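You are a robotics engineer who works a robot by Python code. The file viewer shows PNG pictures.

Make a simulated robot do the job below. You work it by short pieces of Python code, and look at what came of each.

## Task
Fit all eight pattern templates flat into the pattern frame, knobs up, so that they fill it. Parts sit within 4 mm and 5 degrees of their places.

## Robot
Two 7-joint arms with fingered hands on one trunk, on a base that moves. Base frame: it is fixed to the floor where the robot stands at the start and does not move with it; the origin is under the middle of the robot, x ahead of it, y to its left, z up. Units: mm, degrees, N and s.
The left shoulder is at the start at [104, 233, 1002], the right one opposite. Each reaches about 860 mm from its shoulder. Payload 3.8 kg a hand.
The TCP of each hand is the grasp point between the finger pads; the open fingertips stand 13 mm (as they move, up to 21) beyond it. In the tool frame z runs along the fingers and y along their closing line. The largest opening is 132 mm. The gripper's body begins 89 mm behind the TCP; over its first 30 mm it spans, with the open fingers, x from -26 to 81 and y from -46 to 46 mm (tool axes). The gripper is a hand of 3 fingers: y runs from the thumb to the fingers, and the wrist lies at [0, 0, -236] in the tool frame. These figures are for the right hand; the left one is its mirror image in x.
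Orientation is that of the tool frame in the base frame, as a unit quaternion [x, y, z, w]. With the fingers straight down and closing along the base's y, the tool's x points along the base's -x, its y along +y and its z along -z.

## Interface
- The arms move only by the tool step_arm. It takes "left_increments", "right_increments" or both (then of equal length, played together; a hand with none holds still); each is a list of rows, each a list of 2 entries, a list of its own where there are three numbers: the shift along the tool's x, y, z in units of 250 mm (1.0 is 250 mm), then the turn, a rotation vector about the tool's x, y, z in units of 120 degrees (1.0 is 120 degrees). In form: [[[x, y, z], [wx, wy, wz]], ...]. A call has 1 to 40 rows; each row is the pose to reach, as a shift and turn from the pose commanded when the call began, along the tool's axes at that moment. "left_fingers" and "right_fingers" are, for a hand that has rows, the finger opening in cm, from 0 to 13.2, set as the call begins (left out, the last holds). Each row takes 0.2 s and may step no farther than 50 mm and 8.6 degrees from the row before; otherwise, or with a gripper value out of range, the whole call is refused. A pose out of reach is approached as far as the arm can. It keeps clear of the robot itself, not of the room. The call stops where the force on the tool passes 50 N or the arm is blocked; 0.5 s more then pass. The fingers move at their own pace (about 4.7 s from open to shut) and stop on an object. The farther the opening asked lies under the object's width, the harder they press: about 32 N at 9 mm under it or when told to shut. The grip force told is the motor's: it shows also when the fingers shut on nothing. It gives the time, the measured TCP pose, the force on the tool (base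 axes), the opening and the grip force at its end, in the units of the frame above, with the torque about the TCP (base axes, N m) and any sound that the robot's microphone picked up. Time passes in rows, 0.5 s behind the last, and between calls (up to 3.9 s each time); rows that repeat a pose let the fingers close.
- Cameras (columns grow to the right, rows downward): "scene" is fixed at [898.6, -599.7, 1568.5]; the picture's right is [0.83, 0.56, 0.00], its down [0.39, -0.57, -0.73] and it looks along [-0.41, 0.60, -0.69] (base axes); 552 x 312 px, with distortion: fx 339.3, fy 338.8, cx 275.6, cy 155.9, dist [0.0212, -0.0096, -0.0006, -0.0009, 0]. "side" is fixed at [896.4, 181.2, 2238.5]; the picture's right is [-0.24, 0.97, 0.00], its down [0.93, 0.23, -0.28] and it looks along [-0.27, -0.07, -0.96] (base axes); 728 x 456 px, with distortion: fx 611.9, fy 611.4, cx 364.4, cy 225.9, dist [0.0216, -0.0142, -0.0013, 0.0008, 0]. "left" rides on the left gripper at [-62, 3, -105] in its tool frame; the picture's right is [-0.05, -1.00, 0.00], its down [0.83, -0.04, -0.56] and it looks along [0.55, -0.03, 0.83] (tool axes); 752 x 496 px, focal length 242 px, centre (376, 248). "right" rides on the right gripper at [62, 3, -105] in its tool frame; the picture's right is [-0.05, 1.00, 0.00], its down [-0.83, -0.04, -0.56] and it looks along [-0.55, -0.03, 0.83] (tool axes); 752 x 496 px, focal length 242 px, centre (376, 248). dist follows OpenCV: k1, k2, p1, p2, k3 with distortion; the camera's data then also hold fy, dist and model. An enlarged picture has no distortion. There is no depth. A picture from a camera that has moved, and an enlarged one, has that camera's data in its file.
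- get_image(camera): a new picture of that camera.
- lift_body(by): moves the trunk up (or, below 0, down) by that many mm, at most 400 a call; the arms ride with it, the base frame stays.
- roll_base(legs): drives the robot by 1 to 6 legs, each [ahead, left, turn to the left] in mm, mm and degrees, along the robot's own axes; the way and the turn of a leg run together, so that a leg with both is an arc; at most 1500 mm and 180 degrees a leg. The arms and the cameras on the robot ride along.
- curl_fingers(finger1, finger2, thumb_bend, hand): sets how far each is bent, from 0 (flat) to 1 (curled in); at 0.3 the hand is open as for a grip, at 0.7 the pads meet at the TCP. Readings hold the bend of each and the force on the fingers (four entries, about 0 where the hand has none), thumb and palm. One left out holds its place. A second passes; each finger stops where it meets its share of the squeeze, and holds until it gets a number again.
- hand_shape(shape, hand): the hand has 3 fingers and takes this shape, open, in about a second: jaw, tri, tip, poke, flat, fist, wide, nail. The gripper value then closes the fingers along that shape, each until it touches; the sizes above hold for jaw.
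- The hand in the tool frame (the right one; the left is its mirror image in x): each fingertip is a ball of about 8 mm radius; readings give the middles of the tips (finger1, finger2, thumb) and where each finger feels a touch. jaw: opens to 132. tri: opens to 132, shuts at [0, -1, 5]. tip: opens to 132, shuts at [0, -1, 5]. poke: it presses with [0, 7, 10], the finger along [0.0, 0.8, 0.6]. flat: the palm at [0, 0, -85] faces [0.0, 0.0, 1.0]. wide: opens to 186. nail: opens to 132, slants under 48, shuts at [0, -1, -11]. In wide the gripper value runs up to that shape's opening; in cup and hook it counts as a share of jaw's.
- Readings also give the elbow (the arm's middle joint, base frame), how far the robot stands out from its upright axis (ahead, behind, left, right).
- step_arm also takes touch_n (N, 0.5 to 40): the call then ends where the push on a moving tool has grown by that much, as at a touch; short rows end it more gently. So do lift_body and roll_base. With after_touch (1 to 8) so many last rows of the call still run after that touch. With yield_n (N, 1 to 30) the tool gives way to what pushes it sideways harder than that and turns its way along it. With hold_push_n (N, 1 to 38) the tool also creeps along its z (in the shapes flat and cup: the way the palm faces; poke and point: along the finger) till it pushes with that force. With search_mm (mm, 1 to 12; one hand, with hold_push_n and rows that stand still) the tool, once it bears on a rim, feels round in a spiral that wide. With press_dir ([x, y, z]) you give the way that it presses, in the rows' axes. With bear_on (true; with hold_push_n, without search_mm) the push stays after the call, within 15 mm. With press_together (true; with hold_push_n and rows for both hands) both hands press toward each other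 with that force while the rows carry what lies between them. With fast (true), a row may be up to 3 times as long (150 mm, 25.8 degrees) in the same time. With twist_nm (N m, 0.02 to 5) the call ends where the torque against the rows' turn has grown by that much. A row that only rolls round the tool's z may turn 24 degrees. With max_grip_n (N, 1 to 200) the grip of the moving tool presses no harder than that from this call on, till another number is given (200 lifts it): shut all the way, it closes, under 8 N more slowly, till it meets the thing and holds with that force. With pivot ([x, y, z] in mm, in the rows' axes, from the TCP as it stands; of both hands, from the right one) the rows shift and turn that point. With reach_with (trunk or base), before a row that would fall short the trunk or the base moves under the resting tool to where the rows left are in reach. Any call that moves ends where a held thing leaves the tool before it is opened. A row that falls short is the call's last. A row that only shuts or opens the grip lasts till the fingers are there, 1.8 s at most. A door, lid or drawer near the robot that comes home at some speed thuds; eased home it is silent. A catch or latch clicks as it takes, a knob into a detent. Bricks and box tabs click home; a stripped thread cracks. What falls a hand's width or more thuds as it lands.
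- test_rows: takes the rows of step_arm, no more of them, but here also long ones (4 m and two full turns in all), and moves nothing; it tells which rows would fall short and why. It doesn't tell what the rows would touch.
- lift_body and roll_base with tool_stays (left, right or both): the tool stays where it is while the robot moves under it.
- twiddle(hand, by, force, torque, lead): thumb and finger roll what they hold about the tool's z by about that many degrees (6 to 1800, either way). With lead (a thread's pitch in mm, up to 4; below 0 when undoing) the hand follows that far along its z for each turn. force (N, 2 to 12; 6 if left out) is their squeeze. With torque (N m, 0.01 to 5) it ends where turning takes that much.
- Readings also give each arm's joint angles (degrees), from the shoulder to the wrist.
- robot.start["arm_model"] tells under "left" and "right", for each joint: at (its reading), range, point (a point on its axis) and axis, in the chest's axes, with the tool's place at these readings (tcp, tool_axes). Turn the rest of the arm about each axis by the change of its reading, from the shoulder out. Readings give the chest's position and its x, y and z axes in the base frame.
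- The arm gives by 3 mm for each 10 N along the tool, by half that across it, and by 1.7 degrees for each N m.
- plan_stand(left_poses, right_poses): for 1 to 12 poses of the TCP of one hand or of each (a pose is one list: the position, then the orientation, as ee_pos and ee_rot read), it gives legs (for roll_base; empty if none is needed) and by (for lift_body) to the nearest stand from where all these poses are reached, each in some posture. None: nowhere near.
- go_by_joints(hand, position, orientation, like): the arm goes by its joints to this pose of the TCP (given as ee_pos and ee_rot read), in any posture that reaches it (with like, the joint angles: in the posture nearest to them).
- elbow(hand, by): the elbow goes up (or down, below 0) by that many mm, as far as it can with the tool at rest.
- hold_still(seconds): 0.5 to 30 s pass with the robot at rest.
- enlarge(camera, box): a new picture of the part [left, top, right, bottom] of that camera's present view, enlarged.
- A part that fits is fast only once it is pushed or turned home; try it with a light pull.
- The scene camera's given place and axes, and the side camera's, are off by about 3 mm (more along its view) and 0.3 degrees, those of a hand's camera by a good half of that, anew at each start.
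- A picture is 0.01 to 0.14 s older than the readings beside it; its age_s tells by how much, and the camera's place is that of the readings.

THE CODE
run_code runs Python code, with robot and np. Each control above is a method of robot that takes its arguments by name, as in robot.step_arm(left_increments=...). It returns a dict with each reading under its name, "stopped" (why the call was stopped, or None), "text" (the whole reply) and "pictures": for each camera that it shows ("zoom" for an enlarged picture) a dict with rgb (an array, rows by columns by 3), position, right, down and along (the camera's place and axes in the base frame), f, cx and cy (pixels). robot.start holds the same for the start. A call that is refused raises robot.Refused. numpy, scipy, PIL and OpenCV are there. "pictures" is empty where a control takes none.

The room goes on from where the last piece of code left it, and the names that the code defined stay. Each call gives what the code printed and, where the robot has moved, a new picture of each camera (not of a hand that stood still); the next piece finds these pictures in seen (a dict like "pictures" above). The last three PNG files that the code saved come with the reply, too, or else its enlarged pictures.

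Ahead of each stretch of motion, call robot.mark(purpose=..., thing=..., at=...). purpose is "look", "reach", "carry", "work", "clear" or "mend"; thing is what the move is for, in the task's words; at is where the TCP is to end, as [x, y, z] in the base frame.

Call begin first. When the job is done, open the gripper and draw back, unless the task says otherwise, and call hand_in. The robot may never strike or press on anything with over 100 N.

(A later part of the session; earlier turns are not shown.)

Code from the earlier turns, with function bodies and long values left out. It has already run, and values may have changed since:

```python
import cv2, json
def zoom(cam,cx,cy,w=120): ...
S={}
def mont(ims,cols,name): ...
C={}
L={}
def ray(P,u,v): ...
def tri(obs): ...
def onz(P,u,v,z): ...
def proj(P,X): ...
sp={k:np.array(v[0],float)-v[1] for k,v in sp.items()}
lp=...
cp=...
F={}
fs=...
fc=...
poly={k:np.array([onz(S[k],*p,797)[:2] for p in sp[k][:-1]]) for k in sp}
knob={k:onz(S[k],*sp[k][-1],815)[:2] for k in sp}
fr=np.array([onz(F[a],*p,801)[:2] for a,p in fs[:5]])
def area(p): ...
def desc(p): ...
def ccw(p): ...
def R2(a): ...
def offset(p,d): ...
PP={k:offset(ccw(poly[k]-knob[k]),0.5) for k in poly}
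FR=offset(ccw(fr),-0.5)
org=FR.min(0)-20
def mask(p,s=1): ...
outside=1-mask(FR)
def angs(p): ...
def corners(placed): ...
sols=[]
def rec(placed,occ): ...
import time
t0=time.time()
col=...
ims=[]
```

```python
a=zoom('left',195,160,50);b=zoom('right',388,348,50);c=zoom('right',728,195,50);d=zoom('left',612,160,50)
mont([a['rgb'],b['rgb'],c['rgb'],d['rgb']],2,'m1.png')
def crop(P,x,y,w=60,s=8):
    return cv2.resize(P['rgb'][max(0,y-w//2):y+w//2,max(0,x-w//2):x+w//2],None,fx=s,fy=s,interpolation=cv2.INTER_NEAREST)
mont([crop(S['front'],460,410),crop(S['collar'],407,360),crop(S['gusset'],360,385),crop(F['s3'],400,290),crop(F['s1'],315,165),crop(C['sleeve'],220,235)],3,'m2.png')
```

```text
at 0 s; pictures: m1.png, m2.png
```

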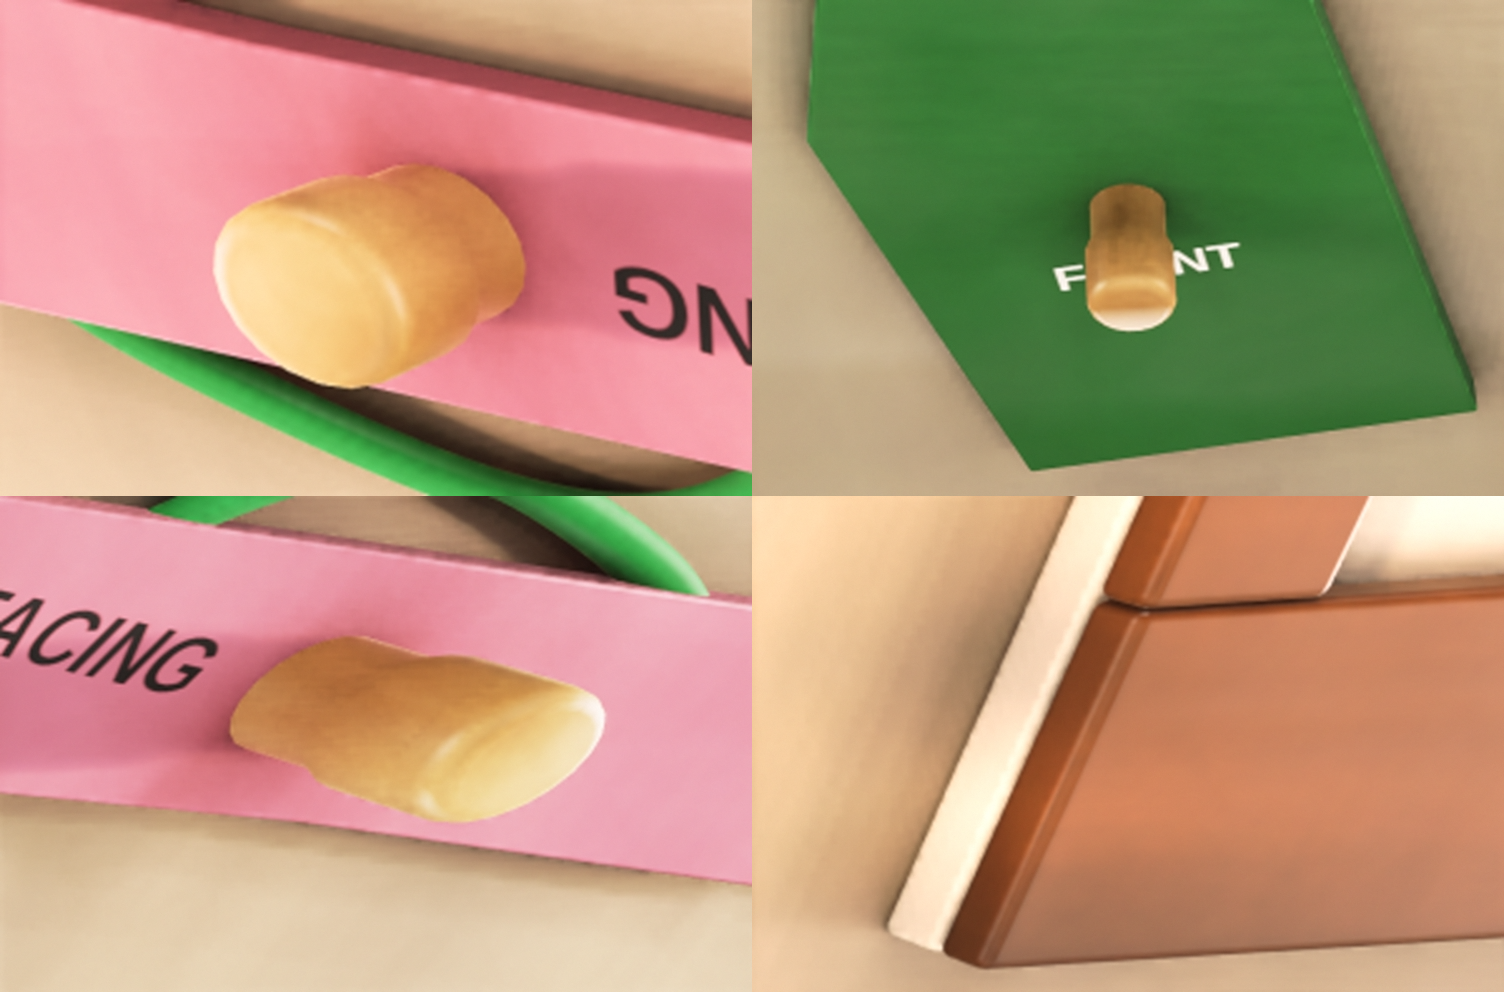

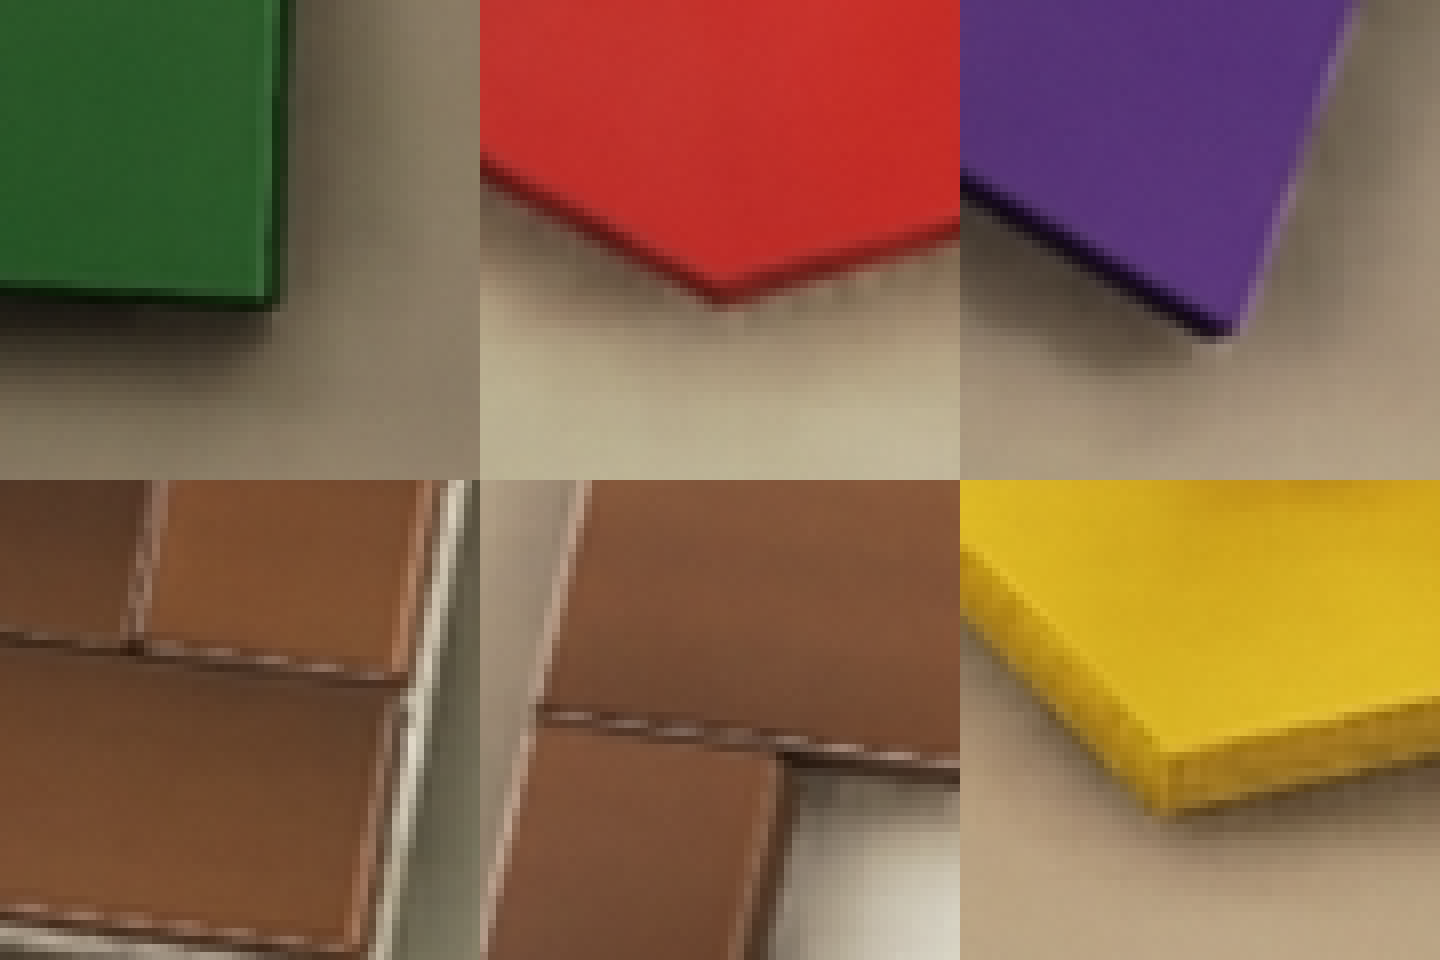

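```python
from scipy.spatial.transform import Rotation as Rot
from scipy.optimize import least_squares
def camR(P):
    M=np.array([P['right'],P['down'],P['along']],float).T
    u,_,vt=np.linalg.svd(M); return u@vt
def corr(P,d):
    R=camR(P); return np.array(P['position'],float)+R@d[:3], R@Rot.from_rotvec(np.radians(d[3:])).as_matrix()
def pj(P,pr,X):
    c=(np.atleast_2d(X)-pr[0])@pr[1]
    return np.stack([P['cx']+P['f']*c[:,0]/c[:,2],P['cy']+P['f']*c[:,1]/c[:,2]],1)
obs=[]
for k in sp:
    for i,p in enumerate(sp[k]): obs.append(('side',S[k],(k,i),p))
for k in lp:
    for i,p in enumerate(lp[k]): obs.append(('left',L[k],(k,i),p))
for k in cp:
    for i,p in enumerate(cp[k]): obs.append(('scene',C[k],(k,i),p))
for i,(a,p) in enumerate(fs): obs.append(('side',F[a],('fr',i),np.array(p,float)))
for i,(a,p) in enumerate(fc): obs.append(('scene',F[a],('fr',i),np.array(p,float)))
obs.append(('left',L['frame'],('fr',1),np.array([1029-752,857-496.])))
for key,p in [(('fr',1),(630,100)),(('fr',2),(667,349)),(('fr',3),(628,388)),(('fr',4),(206,437)),(('fr',5),(672,383))]: obs.append(('right',F['r1'],key,np.array(p,float)))
for i,p in enumerate([(937,166),(1037,161),(1127,190),(1194,358),(1019,382),(931,252)]): obs.append(('right',F['r2'],('front',i),np.array(p,float)-(752,0)))
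for i,p in [(2,(557,890)),(3,(508,929)),(5,(296,894)),(6,(253,866))]: obs.append(('right',F['r3'],('sleeve',i),np.array(p,float)-(0,496)))
for key,p in [(('yoke',3),(1049,673)),(('back',1),(1207,824)),(('back',2),(1126,927)),(('gusset',2),(1277,989))]: obs.append(('right',F['r4'],key,np.array(p,float)-(752,496)))
keys=sorted({o[2] for o in obs}); cams=['side','scene','left','right']
def lvl(key): return 2 if key[0]=='fr' else (1 if key[1]==len(sp[key[0]])-1 else 0)
x0=[np.zeros(24),[797,815,801]]
for key in keys:
    o=[o for o in obs if o[2]==key][0]; x0.append(onz(o[1],*o[3],[797,815,801][lvl(key)])[:2])
x0=np.concatenate(x0)
sig=np.array([3,3,5,.3,.3,.3]*2+[1.7,1.7,2.5,.17,.17,.17]*2)*0.7
def res(x):
    r=[x[:24]/sig]
    for c,P,key,p in obs:
        i=keys.index(key); X=np.r_[x[27+2*i:29+2*i],x[24+lvl(key)]]
        j=cams.index(c); r.append((pj(P,corr(P,x[6*j:6*j+6]),X)[0]-p)/1.0)
    return np.concatenate(r)
sol=least_squares(res,x0,loss='soft_l1')
np.set_printoptions(precision=2)
print(sol.x[:24].reshape(4,6),sol.x[24:27]); r=sol.fun[24:].reshape(-1,2); print(np.sqrt((r**2).mean()))
for o,rr in zip(obs,r):
    if np.abs(rr).max()>1.8: print(o[0],o[2],rr)
pts={key:sol.x[27+2*i:29+2*i] for i,key in enumerate(keys)}
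DC={c:sol.x[6*j:6*j+6].copy() for j,c in enumerate(cams)}
for k in sp:
    poly[k]=np.array([pts[(k,i)] for i in range(len(sp[k])-1)]); knob[k]=pts[(k,len(sp[k])-1)]
    print(k,desc(poly[k]),knob[k])
fr=np.array([pts[('fr',i)] for i in range(5)]);print(desc(fr),fr)
```

```text
[[ 0.84 -2.08  1.86  0.21 -0.05  0.02]
 [-1.14  1.14  0.8  -0.3  -0.3  -0.  ]
 [-1.17 -1.04 -0.04  0.06 -0.06 -0.13]
 [-0.82  0.62 -1.63 -0.13 -0.14  0.04]] [786.27 804.42 791.37]
0.74653368341964
side ('front', 6) [ 0.09 -1.87]
side ('yoke', 2) [-3.08 -0.53]
side ('yoke', 5) [0.21 3.33]
side ('yoke', 6) [-0.36 -2.01]
side ('facing', 4) [2.32 0.47]
scene ('front', 0) [ 0.33 -3.16]
scene ('sleeve', 2) [-1.99  0.52]
scene ('gusset', 0) [ 0.31 -2.7 ]
scene ('pocket', 3) [ 1.92 -0.15]
scene ('fr', 4) [ 0.17 -1.98]
front <155> 98.0 <98> 77.0 <86> 117.1 <135> 39.3 <148> 38.3 <98> 54.0 area 11064 per 424 [ 807.61 -122.27]
sleeve <108> 29.7 <123> 24.5 <220> 92.9 <99> 32.1 <82> 100.3 <204> 51.7 <63> 63.9 area 5780 per 395 [675.06  26.46]
collar <105> 92.9 <135> 36.5 <134> 26.8 <80> 128.3 <86> 29.5 area 4680 per 314 [530.23  71.13]
yoke <119> 43.0 <97> 95.1 <75> 29.8 <114> 37.8 <211> 39.7 <104> 30.6 area 3914 per 276 [485.22 214.87]
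facing <86> 134.2 <61> 29.9 <121> 117.5 <93> 29.1 area 3459 per 311 [451.82 393.7 ]
back <81> 92.5 <141> 23.7 <234> 28.9 <73> 63.2 <101> 124.5 <90> 90.3 area 10057 per 423 [610.5  336.97]
pocket <84> 39.9 <90> 53.3 <95> 34.6 <90> 56.6 area 2042 per 184 [723.98 209.  ]
gusset <90> 52.3 <85> 124.5 <90> 40.8 <95> 120.1 area 5684 per 338 [632.32 502.14]
<90> 245.0 <134> 36.0 <136> 154.3 <90> 270.3 <90> 180.0 area 48317 per 886 [[ 520.91 -375.27]
 [ 489.76 -106.76]
 [ 643.04  -88.92]
 [ 671.46 -110.99]
 [ 699.66 -354.33]]
at 0 s; pictures: none, as the robot has not moved
```

```python
from scipy.ndimage import map_coordinates, gaussian_filter1d
SH={k:ccw(poly[k]-knob[k]) for k in poly}           # shapes, origin at knob
POSE={k:np.r_[knob[k],0.] for k in poly}            # x,y,yaw on table
d_=fr[3]-fr[4]
G=dict(zt=786.3,th=5.,kh=18.,zf=791.4,fh=5.,fx=fr[4][0],fy=fr[4][1],fa=np.degrees(np.arctan2(d_[1],d_[0])),W=270.,H=180.,cu=25.5,cv=25.5,b=14.,b2=30.,bev=0.6)
def frame_local(G):
    W,H,b=G['W'],G['H'],G['b']
    inner=np.array([(0,0),(W-G['cu'],0),(W,G['cv']),(W,H),(0,H)],float)
    outer=np.array([(-b,-b),(W+b,-b),(W+b,H+G['b2']),(-b,H+G['b2'])],float)
    return inner,outer
def f2w(p,G): return p@R2(G['fa']).T+[G['fx'],G['fy']]
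def w2f(p,G): return (p-np.array([G['fx'],G['fy']]))@R2(G['fa'])
def prism(p,z,th): return np.c_[p,np.full(len(p),z)],np.c_[p,np.full(len(p),z-th)]
def frame_objs(G):
    i,o=frame_local(G)
    return {'fin':prism(f2w(i[::-1],G),G['zf'],G['fh']),'fout':prism(f2w(o,G),G['zf'],G['fh'])}
HUE={'front':(122,22,.35),'sleeve':(49,9,.6),'collar':(2,12,.55),'yoke':(28,10,.62),'facing':(342,20,.14),'back':(224,14,.4),'pocket':(180,20,.35),'gusset':(275,25,.35),'fin':(19,12,.4),'fout':(19,12,.4)}
def hsv(c):
    h=cv2.cvtColor(np.asarray(c,np.float32).reshape(-1,1,3)/255,cv2.COLOR_RGB2HSV).reshape(np.shape(c)); return h
def iscol(k,c):
    h=hsv(c); H,w,s=HUE[k]
    return (np.abs((h[...,0]-H+180)%360-180)<w)&(h[...,1]>s)
def measure(P,pr,k,top,bot,rng=5,occ=None,minlen=14):
    """silhouette edges -> list of (edge, level, pts(2x2), npts, rms)"""
    im=P.setdefault('_f',P['rgb'].astype(np.float32)); Hh,Ww=im.shape[:2]; out=[]
    n=len(top); up=top[0]-bot[0]; up/=np.linalg.norm(up)
    for i in range(n):
        j=(i+1)%n; e=top[j]-top[i]; Ln=np.linalg.norm(e); e/=Ln; nr=np.cross(e,up)
        lv=1 if (pr[0]-top[i])@nr>0 else 0
        A=(bot if lv else top)
        X=A[i]+np.linspace(2.0,Ln-2.0,1200)[:,None]*e
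        X=X[((X-pr[0])@pr[1][:,2])>20]
        if len(X)<2: continue
        uv=pj(P,pr,X); m=rng+6
        ok=(uv[:,0]>m)&(uv[:,0]<Ww-m)&(uv[:,1]>m)&(uv[:,1]<Hh-m)
        if ok.sum()<2: continue
        X=X[ok];uv=uv[ok]; a,b=uv[0],uv[-1]; l=np.linalg.norm(b-a)
        if l<minlen: continue
        d=(b-a)/l; nn=np.array([d[1],-d[0]])
        if (pj(P,pr,X[0]+nr*.5+(-up if lv else up)*.5)[0]-a)@nn<0: nn=-nn
        s=np.arange(0,l,1.5); t=np.arange(-rng-4,rng+4.01,.25)
        q=a+s[:,None,None]*d+t[None,:,None]*nn-0.5
        c=np.stack([map_coordinates(im[...,ch],[q[...,1],q[...,0]],order=1) for ch in range(3)],-1)
        c=gaussian_filter1d(c,1.0,axis=0,mode='nearest')
        chm=(c+4)/(c.sum(-1,keepdims=True)+12)
        gc=np.linalg.norm(gaussian_filter1d(chm,3,axis=1,order=1),axis=-1)
        g=np.linalg.norm(gaussian_filter1d(c,2.5,axis=1,order=1),axis=-1)
        ic=iscol(k,c); valid=np.zeros_like(ic); valid[:,16:-16]=(ic[:,8:-24]|ic[:,:-32])&~ic[:,28:-4]
        sc=gc*valid; im_=sc.argmax(1); ss=[];tt=[]
        for r,ix in enumerate(im_):
            if sc[r,ix]<0.003: continue
            ci=c[r,ix-8:ix-4].mean(0); co=c[r,ix+7:ix+11].mean(0); dv=co-ci
            if np.linalg.norm(dv)<14: continue
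            f=(c[r,ix-6:ix+9]-ci)@dv/(dv@dv)
            w=np.where((f[:-1]<.5)&(f[1:]>=.5))[0]
            if len(w)!=1: continue
            w=w[0]; ss.append(s[r]); tt.append(t[ix-6+w]+.25*(.5-f[w])/(f[w+1]-f[w]))
        if len(ss)<8: continue
        ss=np.array(ss);tt=np.array(tt)
        if occ is not None:
            qq=np.round(a+ss[:,None]*d).astype(int); keep=~occ[qq[:,1],qq[:,0]]; ss=ss[keep];tt=tt[keep]
            if len(ss)<8: continue
        rs=np.random.RandomState(0); best=None
        for _ in range(60):
            u,v=rs.choice(len(ss),2,replace=False)
            if abs(ss[u]-ss[v])<6: continue
            sl=(tt[v]-tt[u])/(ss[v]-ss[u])
            if abs(sl)>0.12: continue
            inl=np.abs(tt-tt[u]-sl*(ss-ss[u]))<0.5
            if best is None or inl.sum()>best.sum(): best=inl
        if best is None or best.sum()<max(8,0.4*len(ss)): continue
        co=np.polyfit(ss[best],tt[best],1); mu,sd=ss[best].mean(),ss[best].std()
        p2=np.array([a+x*d+np.polyval(co,x)*nn for x in (mu-sd,mu+sd)])
        out.append(dict(k=k,i=i,lv=lv,p=p2,n=int(best.sum()),nn=nn,all=a+ss[best,None]*d+tt[best,None]*nn))
    return out
def eres(P,pr,m,top,bot,bev=0.):
    A=bot if m['lv'] else top; i=m['i']; j=(i+1)%len(A); a,b=A[i]-pr[0],A[j]-pr[0]
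    N=np.cross(a,b); N/=np.linalg.norm(N); nc=N@pr[1]
    if nc[:2]@m['nn']<0: nc=-nc;N=-N
    if bev:
        sh=bev*(abs(N[2])+np.hypot(N[0],N[1])-1); N2=np.cross(a-N*sh,b-N*sh); N2/=np.linalg.norm(N2)
        nc=(N2 if N2@N>0 else -N2)@pr[1]
    return ((m['p']-[P['cx'],P['cy']])@nc[:2]+nc[2]*P['f'])/np.linalg.norm(nc[:2])
def piece_objs(SH,POSE,G):
    return {k:prism(SH[k]@R2(POSE[k][2]).T+POSE[k][:2],G['zt'],G['th']) for k in POSE}
def overlay(P,pr,objs,ms=(),s=1):
    im=cv2.resize(P['rgb'],None,fx=s,fy=s,interpolation=cv2.INTER_CUBIC)
    for k,(top,bot) in objs.items():
        for A,cc in ((top,(255,255,255)),):
            for i in range(len(A)):
                X=np.linspace(A[i],A[(i+1)%len(A)],30); X=X[((X-pr[0])@pr[1][:,2])>20]
                if len(X)>1: cv2.polylines(im,[np.clip(np.round((pj(P,pr,X)*s-.5)*16),-1e6,1e6).astype(np.int32)],False,cc,1,cv2.LINE_AA,4)
    for m in ms:
        for p in m['all'][::3]: cv2.circle(im,tuple(np.round(p*s-.5).astype(int).tolist()),1,(0,255,255) if m['lv'] else (255,0,255),-1)
    return im
L['back']=zoom('left',210,45,170); L['fr2']=zoom('left',690,60,126); F['r5']=zoom('right',370,260,130);F['r6']=zoom('right',290,280,130);F['r7']=zoom('right',700,225,150)
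V0=[('side',P) for P in S.values()]+[('scene',P) for P in C.values()]+[('left',P) for P in L.values()]+[({'s':'side','c':'scene','r':'right'}[k[0]],P) for k,P in F.items()]
objs={**piece_objs(SH,POSE,G),**frame_objs(G)}
ims=[]
for c,P in [V0[1],V0[13],V0[16],V0[19],('side',F['s2']),('right',F['r1'])]:
    pr=corr(P,DC[c]); ms=sum([measure(P,pr,k,*objs[k]) for k in objs],[]); ims.append(overlay(P,pr,objs,ms))
mont(ims,2,'m1.png')
```

```text
at 0 s; pictures: m1.png
```

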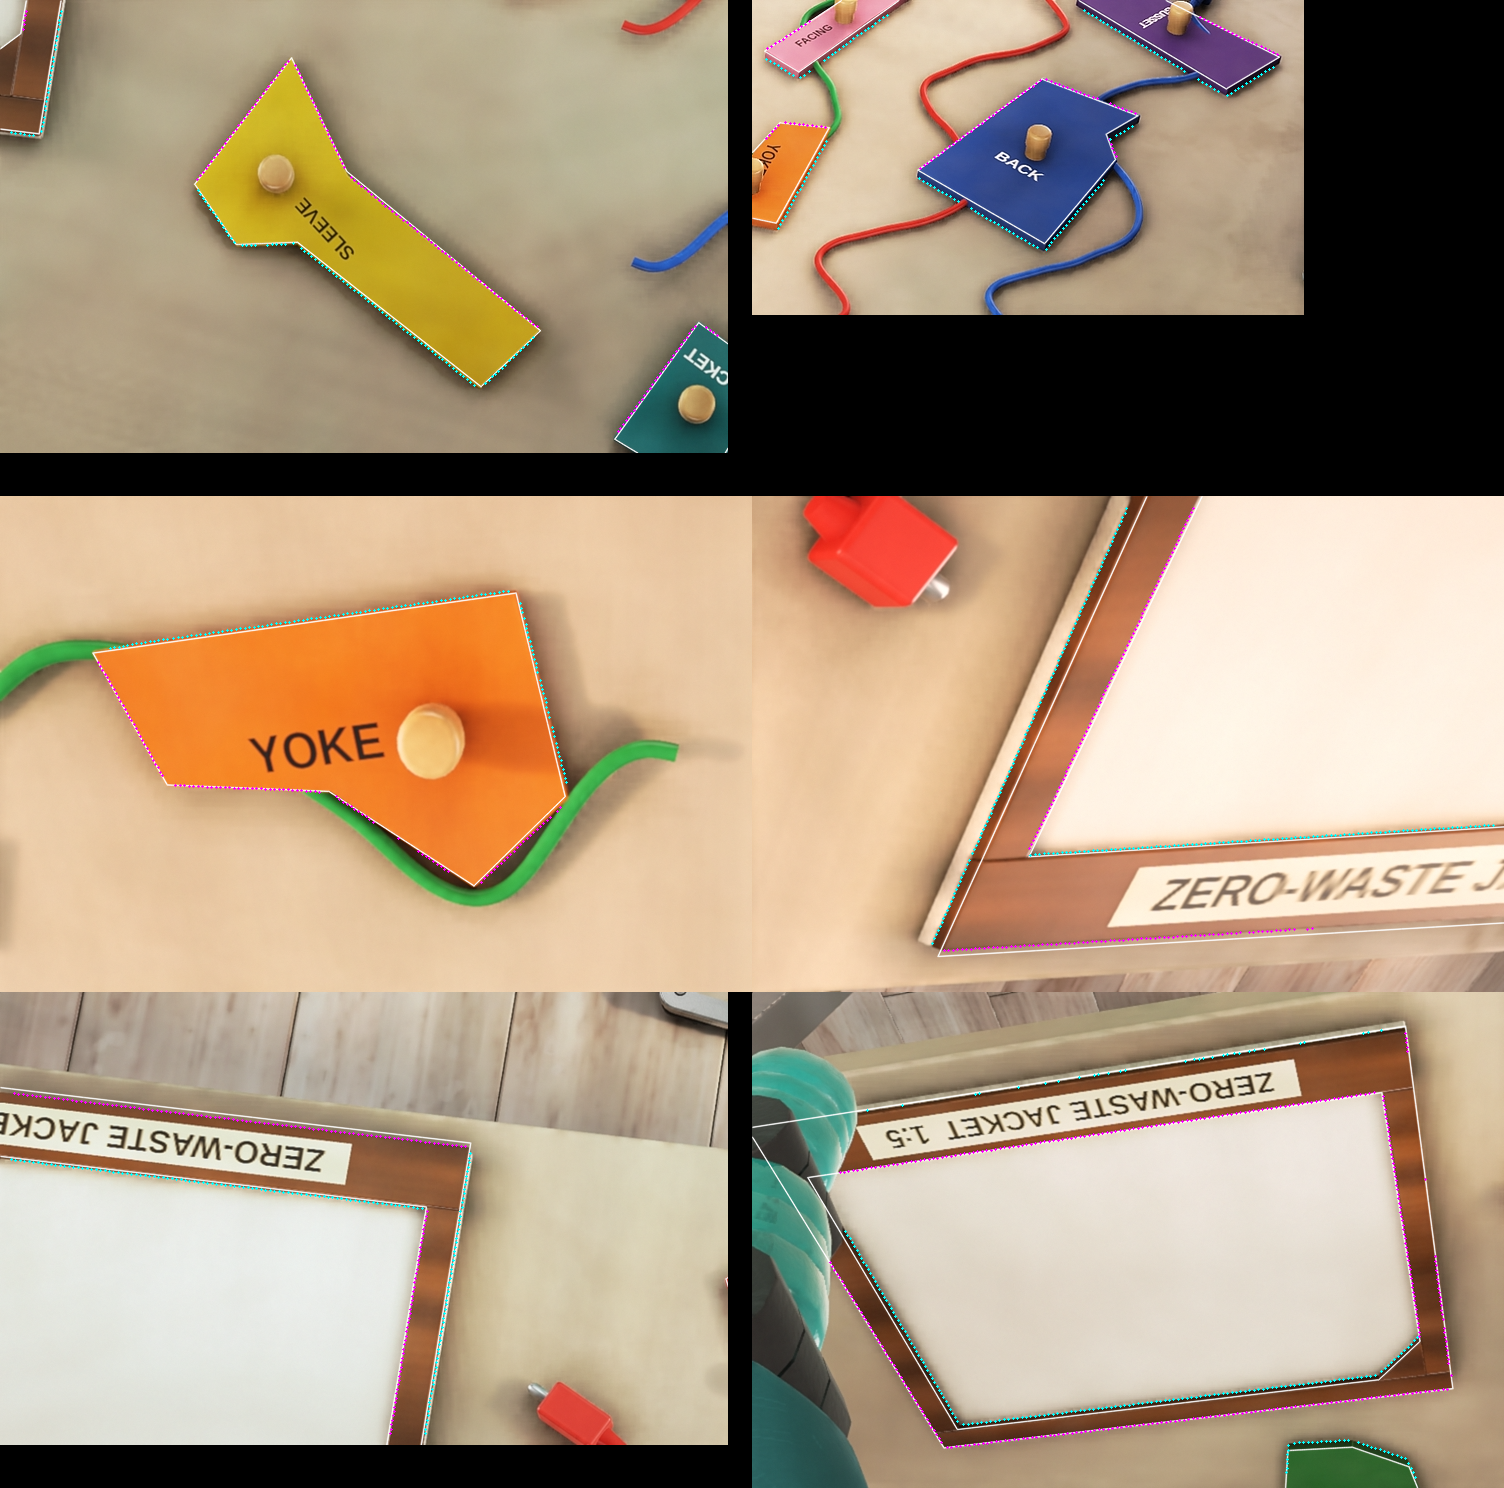

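```python
GK=['fx','fy','fa','zf','fh','W','H','cu','cv','b','b2','bev']
G['b2']=28.5
X={'cam_'+c:DC[c].copy() for c in cams}
X['G']=np.array([G[k] for k in GK]); X['T']=np.array([G['zt'],G['th']])
for k in SH: X['sh_'+k]=SH[k].ravel().copy()
X['bias']=np.zeros(4)
def Gd(X): return dict(zip(GK,X['G']),zt=X['T'][0],th=X['T'][1])
PRI={'cam_'+c:(np.zeros(6),sig[6*j:6*j+6]) for j,c in enumerate(cams)}
PRI['bias']=(np.zeros(4),np.ones(4)*.3)
PRI['G']=(X['G'].copy(),np.array([50,50,10,50,2,5,5,3,3,2,3,.4]))
# state of a piece in a view: 'start' | ('flat',key) in frame | ('free',key) 6 dof
def get_obj(X,k,st):
    if k in('fin','fout'): return frame_objs(Gd(X))[k]
    sh=X['sh_'+k].reshape(-1,2); zt,th=X['T']
    if st=='start': return prism(sh+POSE[k][:2],zt,th)
    p=X[st[1]]
    if st[0]=='flat':
        g=Gd(X); return prism(f2w(sh@R2(p[2]).T+p[:2],g),g['zf']-g['fh']+th,th)
    R=Rot.from_rotvec(np.radians([p[3],p[4],0])).as_matrix()@Rot.from_euler('z',p[5],degrees=True).as_matrix()
    t,b=prism(sh,0,th); return t@R.T+p[:3],b@R.T+p[:3]
def vpr(X,v):
    d=X['cam_'+v['c']]
    if v.get('shot'): d=d+X[v['shot']]
    if '_R' not in v: v['_R']=camR(v['P'])
    R=v['_R']; return np.array(v['P']['position'],float)+R@d[:3], R@Rot.from_rotvec(np.radians(d[3:])).as_matrix()
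def vobjs(X,v): return {k:get_obj(X,k,st) for k,st in v['st'].items()}
def vmeasure(X,v,rng=5):
    pr=vpr(X,v); o=vobjs(X,v); v['ms']=sum([measure(v['P'],pr,k,*o[k],rng=rng) for k in o],[])
def blocks(views):
    B=[]
    for v in views:
        for k,st in v['st'].items():
            ms=[m for m in v['ms'] if m['k']==k]
            if not ms: continue
            dep=['cam_'+v['c'],'bias']+([v['shot']] if v.get('shot') else [])
            if k in('fin','fout'): dep+=['G']
            else:
                dep+=['sh_'+k,'T']
                if st!='start': dep+=[st[1]]+(['G'] if st[0]=='flat' else [])
            B.append((v,k,st,ms,dep))
    return B
def bres(X,b):
    v,k,st,ms,dep=b; pr=vpr(X,v); o=get_obj(X,k,st); bev=X['G'][-1] if k in('fin','fout') else 0
    return np.concatenate([eres(v['P'],pr,m,*o,bev=bev if not(k=='fin' and m['i']==2) else 0) for m in ms])-X['bias'][cams.index(v['c'])]
def bsig(b): return np.repeat([np.sqrt((.45 if m['lv'] else .25)**2+2./m['n'])*(1.5 if b[1] in('fin','fout') else 1) for m in b[3]],2)
def solve(X,views,free,it=4,verbose=True,cov=False):
    B=blocks(views); idx={};n=0
    for k in free: idx[k]=slice(n,n+len(X[k])); n+=len(X[k])
    for _ in range(it):
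        Hs=np.eye(n)*1e-4;g=np.zeros(n);allr=[]
        for k in free:
            if k in PRI:
                w=1/PRI[k][1]**2; Hs[idx[k],idx[k]]+=np.diag(w); g[idx[k]]+=w*(X[k]-PRI[k][0])
        for b in B:
            dep=[d for d in b[4] if d in idx]
            if not dep: continue
            r=bres(X,b); s=bsig(b); allr.append(r); w=1/s**2/(1+(r/s/2.5)**2); J=[];ii=[]
            for d in dep:
                for j in range(len(X[d])):
                    o=X[d][j]; X[d][j]=o+1e-4; J.append((bres(X,b)-r)/1e-4); X[d][j]=o; ii.append(idx[d].start+j)
            J=np.array(J); Hs[np.ix_(ii,ii)]+=(J*w)@J.T; g[ii]+=(J*w)@r
        dx=-np.linalg.solve(Hs,g)
        for k in free: X[k]=X[k]+dx[idx[k]]
    r=np.concatenate(allr) if allr else np.zeros(1)
    if verbose: print('n',len(r),'med',np.median(np.abs(r)).round(2),'p90',np.percentile(np.abs(r),90).round(2),'step',np.abs(dx).max().round(3))
    sd=np.sqrt(np.diag(np.linalg.inv(Hs))); return {k:sd[idx[k]] for k in free}
ST={k:'start' for k in list(SH)+['fin','fout']}
VW=[dict(c=c,P=P,st=dict(ST),shot=(c+'0' if c in('left','right') else None)) for c,P in V0]
SHOTSIG=np.array([.3,.3,.3,.06,.06,.06])
for s in('left0','right0'): X[s]=np.zeros(6); PRI[s]=(np.zeros(6),SHOTSIG)
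t0=time.time()
for rng in(5,3):
    for v in VW: vmeasure(X,v,rng)
    sd=solve(X,VW,list(X)); print(time.time()-t0)
for k in X:
    if not k.startswith('sh_'): print(k,X[k],sd[k])
for k in SH: print(k,desc(X['sh_'+k].reshape(-1,2)))
```

```text
n 616 med 0.12 p90 0.43 step 0.117
3.1421446800231934
n 628 med 0.12 p90 0.41 step 0.046
5.969951868057251
cam_side [ 1.59 -0.26  2.76  0.31 -0.09  0.02] [1.17 1.34 2.51 0.05 0.04 0.07]
cam_scene [-0.53  0.95  1.26 -0.3  -0.38  0.01] [1.14 1.01 1.87 0.02 0.05 0.05]
cam_left [-0.67 -0.88 -0.3   0.01 -0.06 -0.06] [0.86 0.89 0.99 0.07 0.06 0.07]
cam_right [-1.    0.25 -2.19 -0.09 -0.13  0.07] [0.86 0.96 0.95 0.06 0.06 0.07]
G [ 699.66 -355.01   96.62  791.75    4.4   270.68  180.8    26.13   26.11   13.56   27.81    0.49] [1.01 1.09 0.07 1.26 0.37 0.56 0.39 0.33 0.33 0.1  0.15 0.31]
T [786.94   5.56] [1.25 0.09]
bias [ 0.    0.09  0.05 -0.1 ] [0.1  0.08 0.16 0.1 ]
left0 [-0.04 -0.06 -0.01  0.   -0.02 -0.02] [0.3  0.3  0.3  0.05 0.05 0.05]
right0 [-0.06  0.02 -0.06 -0.02 -0.03  0.02] [0.3  0.3  0.3  0.05 0.05 0.05]
front <155> 98.3 <98> 77.1 <86> 117.3 <135> 39.3 <148> 38.0 <98> 53.8 area 11053 per 424
sleeve <108> 29.6 <124> 23.6 <220> 93.3 <99> 33.0 <82> 98.3 <205> 54.2 <62> 64.2 area 5780 per 396
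collar <105> 93.3 <135> 36.3 <135> 27.1 <79> 129.0 <86> 30.0 area 4742 per 316
yoke <117> 44.0 <98> 95.0 <74> 30.2 <115> 37.3 <212> 40.1 <104> 31.3 area 3977 per 278
facing <84> 134.2 <61> 28.3 <121> 117.5 <94> 29.1 area 3363 per 309
back <81> 92.0 <141> 24.9 <237> 29.5 <71> 64.0 <101> 124.9 <90> 90.7 area 10152 per 426
pocket <85> 40.9 <89> 53.3 <96> 35.2 <90> 56.7 area 2087 per 186
gusset <90> 50.7 <86> 125.3 <89> 41.5 <95> 120.9 area 5663 per 338
at 0 s; pictures: none, as the robot has not moved
```

```python
lay0={'gusset':[(0,0),(52,0),(41,123),(0,120)],'pocket':[(0,120),(40,124),(35,178),(0,178)],'yoke':[(50,44),(55,0),(150,0),(143,28),(105,35),(75,60)],
'facing':[(36,178),(49,44),(75,61),(65,178)],'front':[(158,80),(144,178),(66,178),(75,61),(105,36),(143,29)],
'sleeve':[(206,41),(209,70),(191,87),(177,178),(145,178),(159,80),(144,29)],'back':[(178,178),(192,87),(210,71),(207,42),(268.8,53),(268.8,178)],
'collar':[(150.3,0),(242.8,0),(268.8,25.5),(268.8,52.5),(143,28)]}
def shp(k): return X['sh_'+k].reshape(-1,2)
def rigid(a,b):
    am,bm=a.mean(0),b.mean(0); A=a-am;B=b-bm
    an=np.degrees(np.arctan2((A[:,0]*B[:,1]-A[:,1]*B[:,0]).sum(),(A*B).sum())); t=bm-R2(an)@am
    return np.r_[t,an],np.abs(a@R2(an).T+t-b).max()
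LAY={}
for k in lay0:
    LAY[k],e=rigid(shp(k),np.array(lay0[k])*1.008); print(k,LAY[k],e)
def placed(k,p): return shp(k)@R2(p[2]).T+p[:2]
def adj(LAY):
    Q={k:placed(k,LAY[k]) for k in LAY}; Q['fin']=frame_local(Gd(X))[0][::-1]; out=[]; kk=list(Q)
    for a in range(len(kk)):
        for b in range(a+1,len(kk)):
            A,B=Q[kk[a]],Q[kk[b]]
            for i in range(len(A)):
                p,q=A[i],A[(i+1)%len(A)]; l=np.linalg.norm(q-p); d=(q-p)/l; n=np.array([d[1],-d[0]])
                for j in range(len(B)):
                    r,s=B[j],B[(j+1)%len(B)]; e=(s-r)/np.linalg.norm(s-r)
                    if d@e>-0.99: continue
                    t0,t1=max(0,(s-p)@d),min(l,(r-p)@d)
                    if t1-t0<8: continue
                    m=p+d*(t0+t1)/2
                    if abs((m-r)@np.array([e[1],-e[0]]))<5: out.append((kk[a],i,kk[b],j,t0/l,t1/l))
    return out
ADJ=adj(LAY)
def gaps(LAY,only=None):
    Q={k:placed(k,LAY[k]) for k in LAY}; Q['fin']=frame_local(Gd(X))[0][::-1]; out=[]
    for a,i,b,j,t0,t1 in ADJ:
        if a not in Q or b not in Q or (only and only not in(a,b)): continue
        A,B=Q[a],Q[b]; p,q=A[i],A[(i+1)%len(A)]; r,s=B[j],B[(j+1)%len(B)]; e=(s-r)/np.linalg.norm(s-r); n=np.array([e[1],-e[0]])
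        out.append((a,i,b,j,np.array([(p+(q-p)*t-r)@n for t in(t0,t1)])))
    return out
def fitlay():
    def f(x):
        l={k:x[3*i:3*i+3] for i,k in enumerate(LAY)}
        return np.concatenate([g[4]-(x[-1] if g[2]=='fin' else x[-2]) for g in gaps(l)])
    s=least_squares(f,np.r_[np.concatenate(list(LAY.values())),1,1],loss='soft_l1',f_scale=.15)
    for i,k in enumerate(LAY): LAY[k]=s.x[3*i:3*i+3]
    print('gap',s.x[-2:])
fitlay()
for g in gaps(LAY): print(g)
print(LAY)
from collections import Counter
cnt={}
for v in VW:
    for m in v['ms']: cnt.setdefault((m['k'],m['i']),[]).append(v['c'][:2]+str(m['lv'])+':'+str(m['n']))
for k in SH:
    for i in range(len(SH[k])): print(k,i,cnt.get((k,i)))
```

```text
gusset [ 24.28  58.32 -72.36] 0.9752091668386385
pocket [ 19.38 150.04 -67.24] 0.959132978409059
yoke [  78.51   25.05 -100.28] 1.0749975794005593
facing [  55.68  115.78 -165.21] 1.6704159441393926
front [112.36 110.2   79.88] 1.0739025895573633
sleeve [181.75  63.78  33.4 ] 1.0397662545473736
back [ 229.92  117.86 -168.72] 0.7945321181378091
collar [212.98  22.66 -29.9 ] 0.484154287427053
gap [0.94 0.96]
('gusset', 2, 'pocket', 0, array([0.91, 1.15]))
('gusset', 1, 'yoke', 0, array([3.08, 0.43]))
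('gusset', 1, 'facing', 0, array([2.14, 0.46]))
('gusset', 0, 'fin', 3, array([0.96, 1.08]))
('gusset', 3, 'fin', 4, array([0.82, 1.12]))
('pocket', 1, 'facing', 0, array([0.83, 1.03]))
('pocket', 2, 'fin', 0, array([0.99, 1.03]))
('pocket', 3, 'fin', 4, array([0.99, 0.93]))
('yoke', 5, 'facing', 1, array([0.84, 0.85]))
('yoke', 3, 'front', 4, array([1.07, 1.1 ]))
('yoke', 4, 'front', 3, array([0.66, 0.78]))
('yoke', 2, 'collar', 4, array([0.86, 1.11]))
('yoke', 1, 'fin', 3, array([0.83, 0.95]))
('facing', 2, 'front', 2, array([1.35, 0.88]))
('facing', 3, 'fin', 0, array([0.93, 0.79]))
('front', 0, 'sleeve', 4, array([1.03, 0.88]))
('front', 5, 'sleeve', 5, array([0.92, 0.9 ]))
('front', 1, 'fin', 0, array([1.04, 0.89]))
('sleeve', 0, 'back', 2, array([0.73, 1.34]))
('sleeve', 1, 'back', 1, array([0.92, 1.25]))
('sleeve', 2, 'back', 0, array([0.76, 0.92]))
('sleeve', 6, 'collar', 3, array([0.96, 0.92]))
('sleeve', 3, 'fin', 0, array([1.  , 0.85]))
('back', 3, 'collar', 3, array([0.93, 1.03]))
('back', 4, 'fin', 1, array([0.93, 0.94]))
('back', 5, 'fin', 0, array([1.01, 1.07]))
('collar', 0, 'fin', 3, array([0.92, 0.98]))
('collar', 1, 'fin', 2, array([0.99, 1.06]))
('collar', 2, 'fin', 1, array([0.93, 0.97]))
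{'gusset': array([ 24.8 ,  59.55, -72.51]), 'pocket': array([ 20.43, 151.21, -67.14]), 'yoke': array([ 77.28,  25.93, -99.91]), 'facing': array([  55.88,  116.85, -165.69]), 'front': array([111.55, 111.33,  79.56]), 'sleeve': array([180.51,  64.8 ,  33.04]), 'back': array([ 229.  ,  118.55, -168.8 ]), 'collar': array([212.01,  23.75, -29.99])}
front 0 ['si0:163', 'sc1:162', 'ri0:100']
front 1 ['si1:123', 'sc0:100', 'ri0:113']
front 2 ['si1:195', 'sc0:184', 'sc0:35', 'ri1:13', 'ri1:117', 'ri1:17']
front 3 ['si1:58', 'sc0:51', 'si1:22', 'sc0:51', 'ri1:36', 'ri1:57', 'ri1:37']
front 4 ['si0:57', 'sc0:47', 'si0:57', 'sc0:34', 'ri1:38', 'ri1:60']
front 5 ['si0:86', 'sc1:82', 'si0:33', 'ri1:23', 'ri1:54']
sleeve 0 ['si1:42', 'sc1:33', 'si1:42', 'sc1:34', 'ri0:39', 'ri0:29']
sleeve 1 ['si1:27', 'sc1:21', 'si1:24', 'ri0:20', 'ri0:15']
sleeve 2 ['si1:149', 'si1:113', 'sc1:51', 'sc1:47', 'si1:13', 'ri0:107']
sleeve 3 ['si1:49', 'si1:47', 'sc0:34', 'sc0:34', 'ri0:38']
sleeve 4 ['si0:158', 'si0:148', 'sc0:108', 'sc0:32', 'sc0:108', 'ri1:115']
sleeve 5 ['si0:82', 'si0:10', 'sc0:67', 'sc0:67', 'sc0:23', 'si0:78', 'ri1:55']
sleeve 6 ['si0:101', 'si0:12', 'sc1:75', 'si0:100', 'sc1:19', 'ri1:29', 'ri1:73']
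collar 0 ['si1:140', 'sc1:49', 'sc1:113', 'le0:224', 'ri1:114']
collar 1 ['si1:53', 'sc1:35', 'sc1:35', 'le0:82', 'ri0:49']
collar 2 ['si1:38', 'si1:28', 'sc0:21', 'le1:68']
collar 3 ['si0:197', 'si0:62', 'sc0:136', 'le1:288', 'ri0:20']
collar 4 ['si0:42', 'sc1:24', 'le0:65']
yoke 0 ['si1:63', 'si1:63', 'sc1:43', 'sc1:38', 'le1:116']
yoke 1 ['si1:31', 'si1:141', 'si1:47', 'sc1:12', 'sc1:69', 'sc1:18', 'sc1:69', 'le1:268', 'ri0:140', 'ri0:106']
yoke 2 ['si0:42', 'si0:42', 'sc0:29', 'sc0:30', 'sc0:30', 'le0:89', 'ri0:35', 'ri0:41']
yoke 3 ['si0:55', 'si0:46', 'sc0:27', 'sc0:27', 'sc0:19', 'le0:96', 'ri1:44', 'ri1:55']
yoke 4 ['si0:52', 'sc0:33', 'sc0:8', 'le0:66', 'ri0:43', 'ri0:27']
yoke 5 ['si0:27', 'si0:29', 'le0:67', 'ri1:29']
facing 0 ['si1:78', 'si1:134', 'sc1:45', 'sc1:65', 'sc1:61', 'le1:220', 'ri0:117', 'ri0:143']
facing 1 ['si0:39', 'sc0:25', 'le0:89']
facing 2 ['si0:66', 'si0:175', 'sc0:27', 'sc0:58', 'sc0:36', 'le0:283', 'ri1:41', 'ri1:77']
facing 3 ['si1:39', 'si1:39', 'sc1:23', 'sc1:22', 'sc1:22', 'le1:65', 'ri1:50', 'ri1:73']
back 0 ['si1:122', 'si1:110', 'sc1:62', 'sc1:31', 'ri0:34']
back 1 ['si1:34', 'si1:30', 'sc0:14', 'sc0:16', 'sc0:16', 'ri0:35']
back 2 ['si1:41', 'si1:42', 'sc1:20', 'sc1:19', 'ri0:28']
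back 3 ['si0:85', 'si0:88', 'sc0:43', 'sc0:60', 'sc0:60', 'le0:10', 'ri0:73', 'ri0:48']
back 4 ['si0:41', 'si0:204', 'si0:66', 'sc0:87', 'sc0:93', 'sc0:101', 'sc0:101', 'le1:415', 'ri1:137', 'ri1:178']
back 5 ['si1:15', 'si1:141', 'si1:48', 'sc1:76', 'sc1:87', 'sc1:47', 'le1:124']
pocket 0 ['si1:60', 'sc1:37', 'sc1:37']
pocket 1 ['si1:26', 'si1:84', 'sc0:13', 'sc0:40']
pocket 2 ['si0:14', 'si0:41', 'si0:54', 'sc0:32']
pocket 3 ['si0:90', 'si0:90', 'sc1:54', 'sc1:62']
gusset 0 ['si1:83', 'sc1:38', 'sc1:38', 'ri0:31']
gusset 1 ['si0:104', 'sc0:61', 'sc0:73', 'ri0:106', 'ri0:78']
gusset 2 ['si0:65', 'sc0:28', 'sc0:28', 'ri1:43', 'ri1:56']
gusset 3 ['si1:74', 'si1:182', 'sc1:29', 'sc1:104', 'sc1:107', 'ri1:188', 'ri1:126']
at 0 s; pictures: none, as the robot has not moved
```

```python
g_=shp('gusset'); e=g_[2]-g_[1]; e/=np.linalg.norm(e); nrm=np.array([e[1],-e[0]])
g_=np.array([g_[0],g_[1]+nrm*2,g_[1]+e*44.5-nrm*.0,g_[2],g_[3]]); X['sh_gusset']=g_.ravel().copy()
for rng in(5,3):
    for v in VW: vmeasure(X,v,rng)
    sd=solve(X,VW,list(X))
ADJ=adj(LAY); fitlay()
print(desc(shp('gusset')))
for g in gaps(LAY)[:10]: print(g)
ims=[]
for v in [VW[7],VW[4],VW[17],VW[15]]: ims.append(overlay(v['P'],vpr(X,v),vobjs(X,v),v['ms']))
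mont(ims,2,'m1.png')
```

```text
n 628 med 0.12 p90 0.41 step 0.004
n 634 med 0.12 p90 0.39 step 0.005
gap [0.93 0.97]
<90> 52.9 <82> 42.3 <184> 83.2 <89> 41.7 <96> 120.9 area 5704 per 341
('gusset', 3, 'pocket', 0, array([0.93, 1.07]))
('gusset', 1, 'yoke', 0, array([1.  , 0.83]))
('gusset', 2, 'facing', 0, array([2.42, 0.25]))
('gusset', 0, 'fin', 3, array([0.98, 1.08]))
('gusset', 4, 'fin', 4, array([0.85, 1.05]))
('pocket', 1, 'facing', 0, array([0.84, 1.01]))
('pocket', 2, 'fin', 0, array([1.02, 1.04]))
('pocket', 3, 'fin', 4, array([1.01, 0.93]))
('yoke', 5, 'facing', 1, array([0.83, 0.85]))
('yoke', 3, 'front', 4, array([1.05, 1.1 ]))
at 0 s; pictures: m1.png
```

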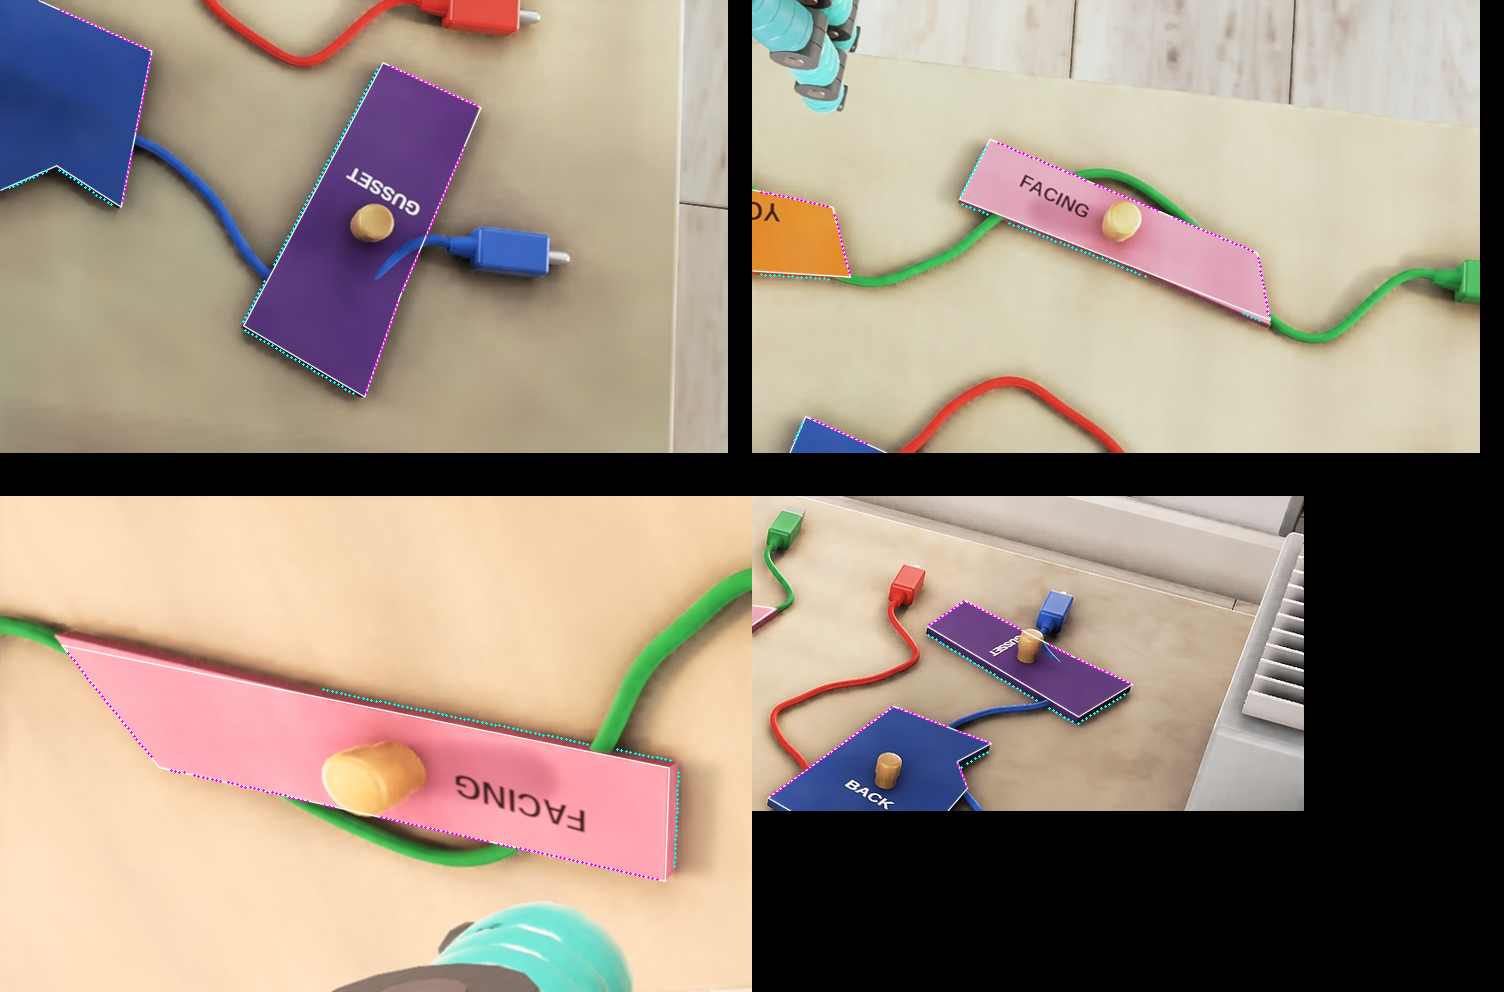

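```python
def strip(v,k,a,b,lv,w=4):
    pr=vpr(X,v); o=get_obj(X,k,v['st'][k])[lv]; p,q=o[a],o[b]; l=np.linalg.norm(q-p); e=(q-p)/l; n=np.array([e[1],-e[0],0])
    s=np.arange(-5,145,.1); t=np.arange(-w,w,.03)
    P3=p+s[None,:,None]*e+t[:,None,None]*n; uv=pj(v['P'],pr,P3.reshape(-1,3)).reshape(len(t),len(s),2).astype(np.float32)-.5
    im=cv2.remap(v['P']['rgb'],uv[...,0],uv[...,1],cv2.INTER_CUBIC); im[len(t)//2,:]=255; im[:12,50::100]=255
    return im
mont([strip(VW[7],'gusset',1,3,0),strip(VW[15],'gusset',1,3,0),strip(VW[17],'facing',0,1,1),strip(VW[4],'facing',0,1,1),strip(VW[-1],'facing',0,1,0)],1,'m1.png')
```

```text
at 0 s; pictures: m1.png
```

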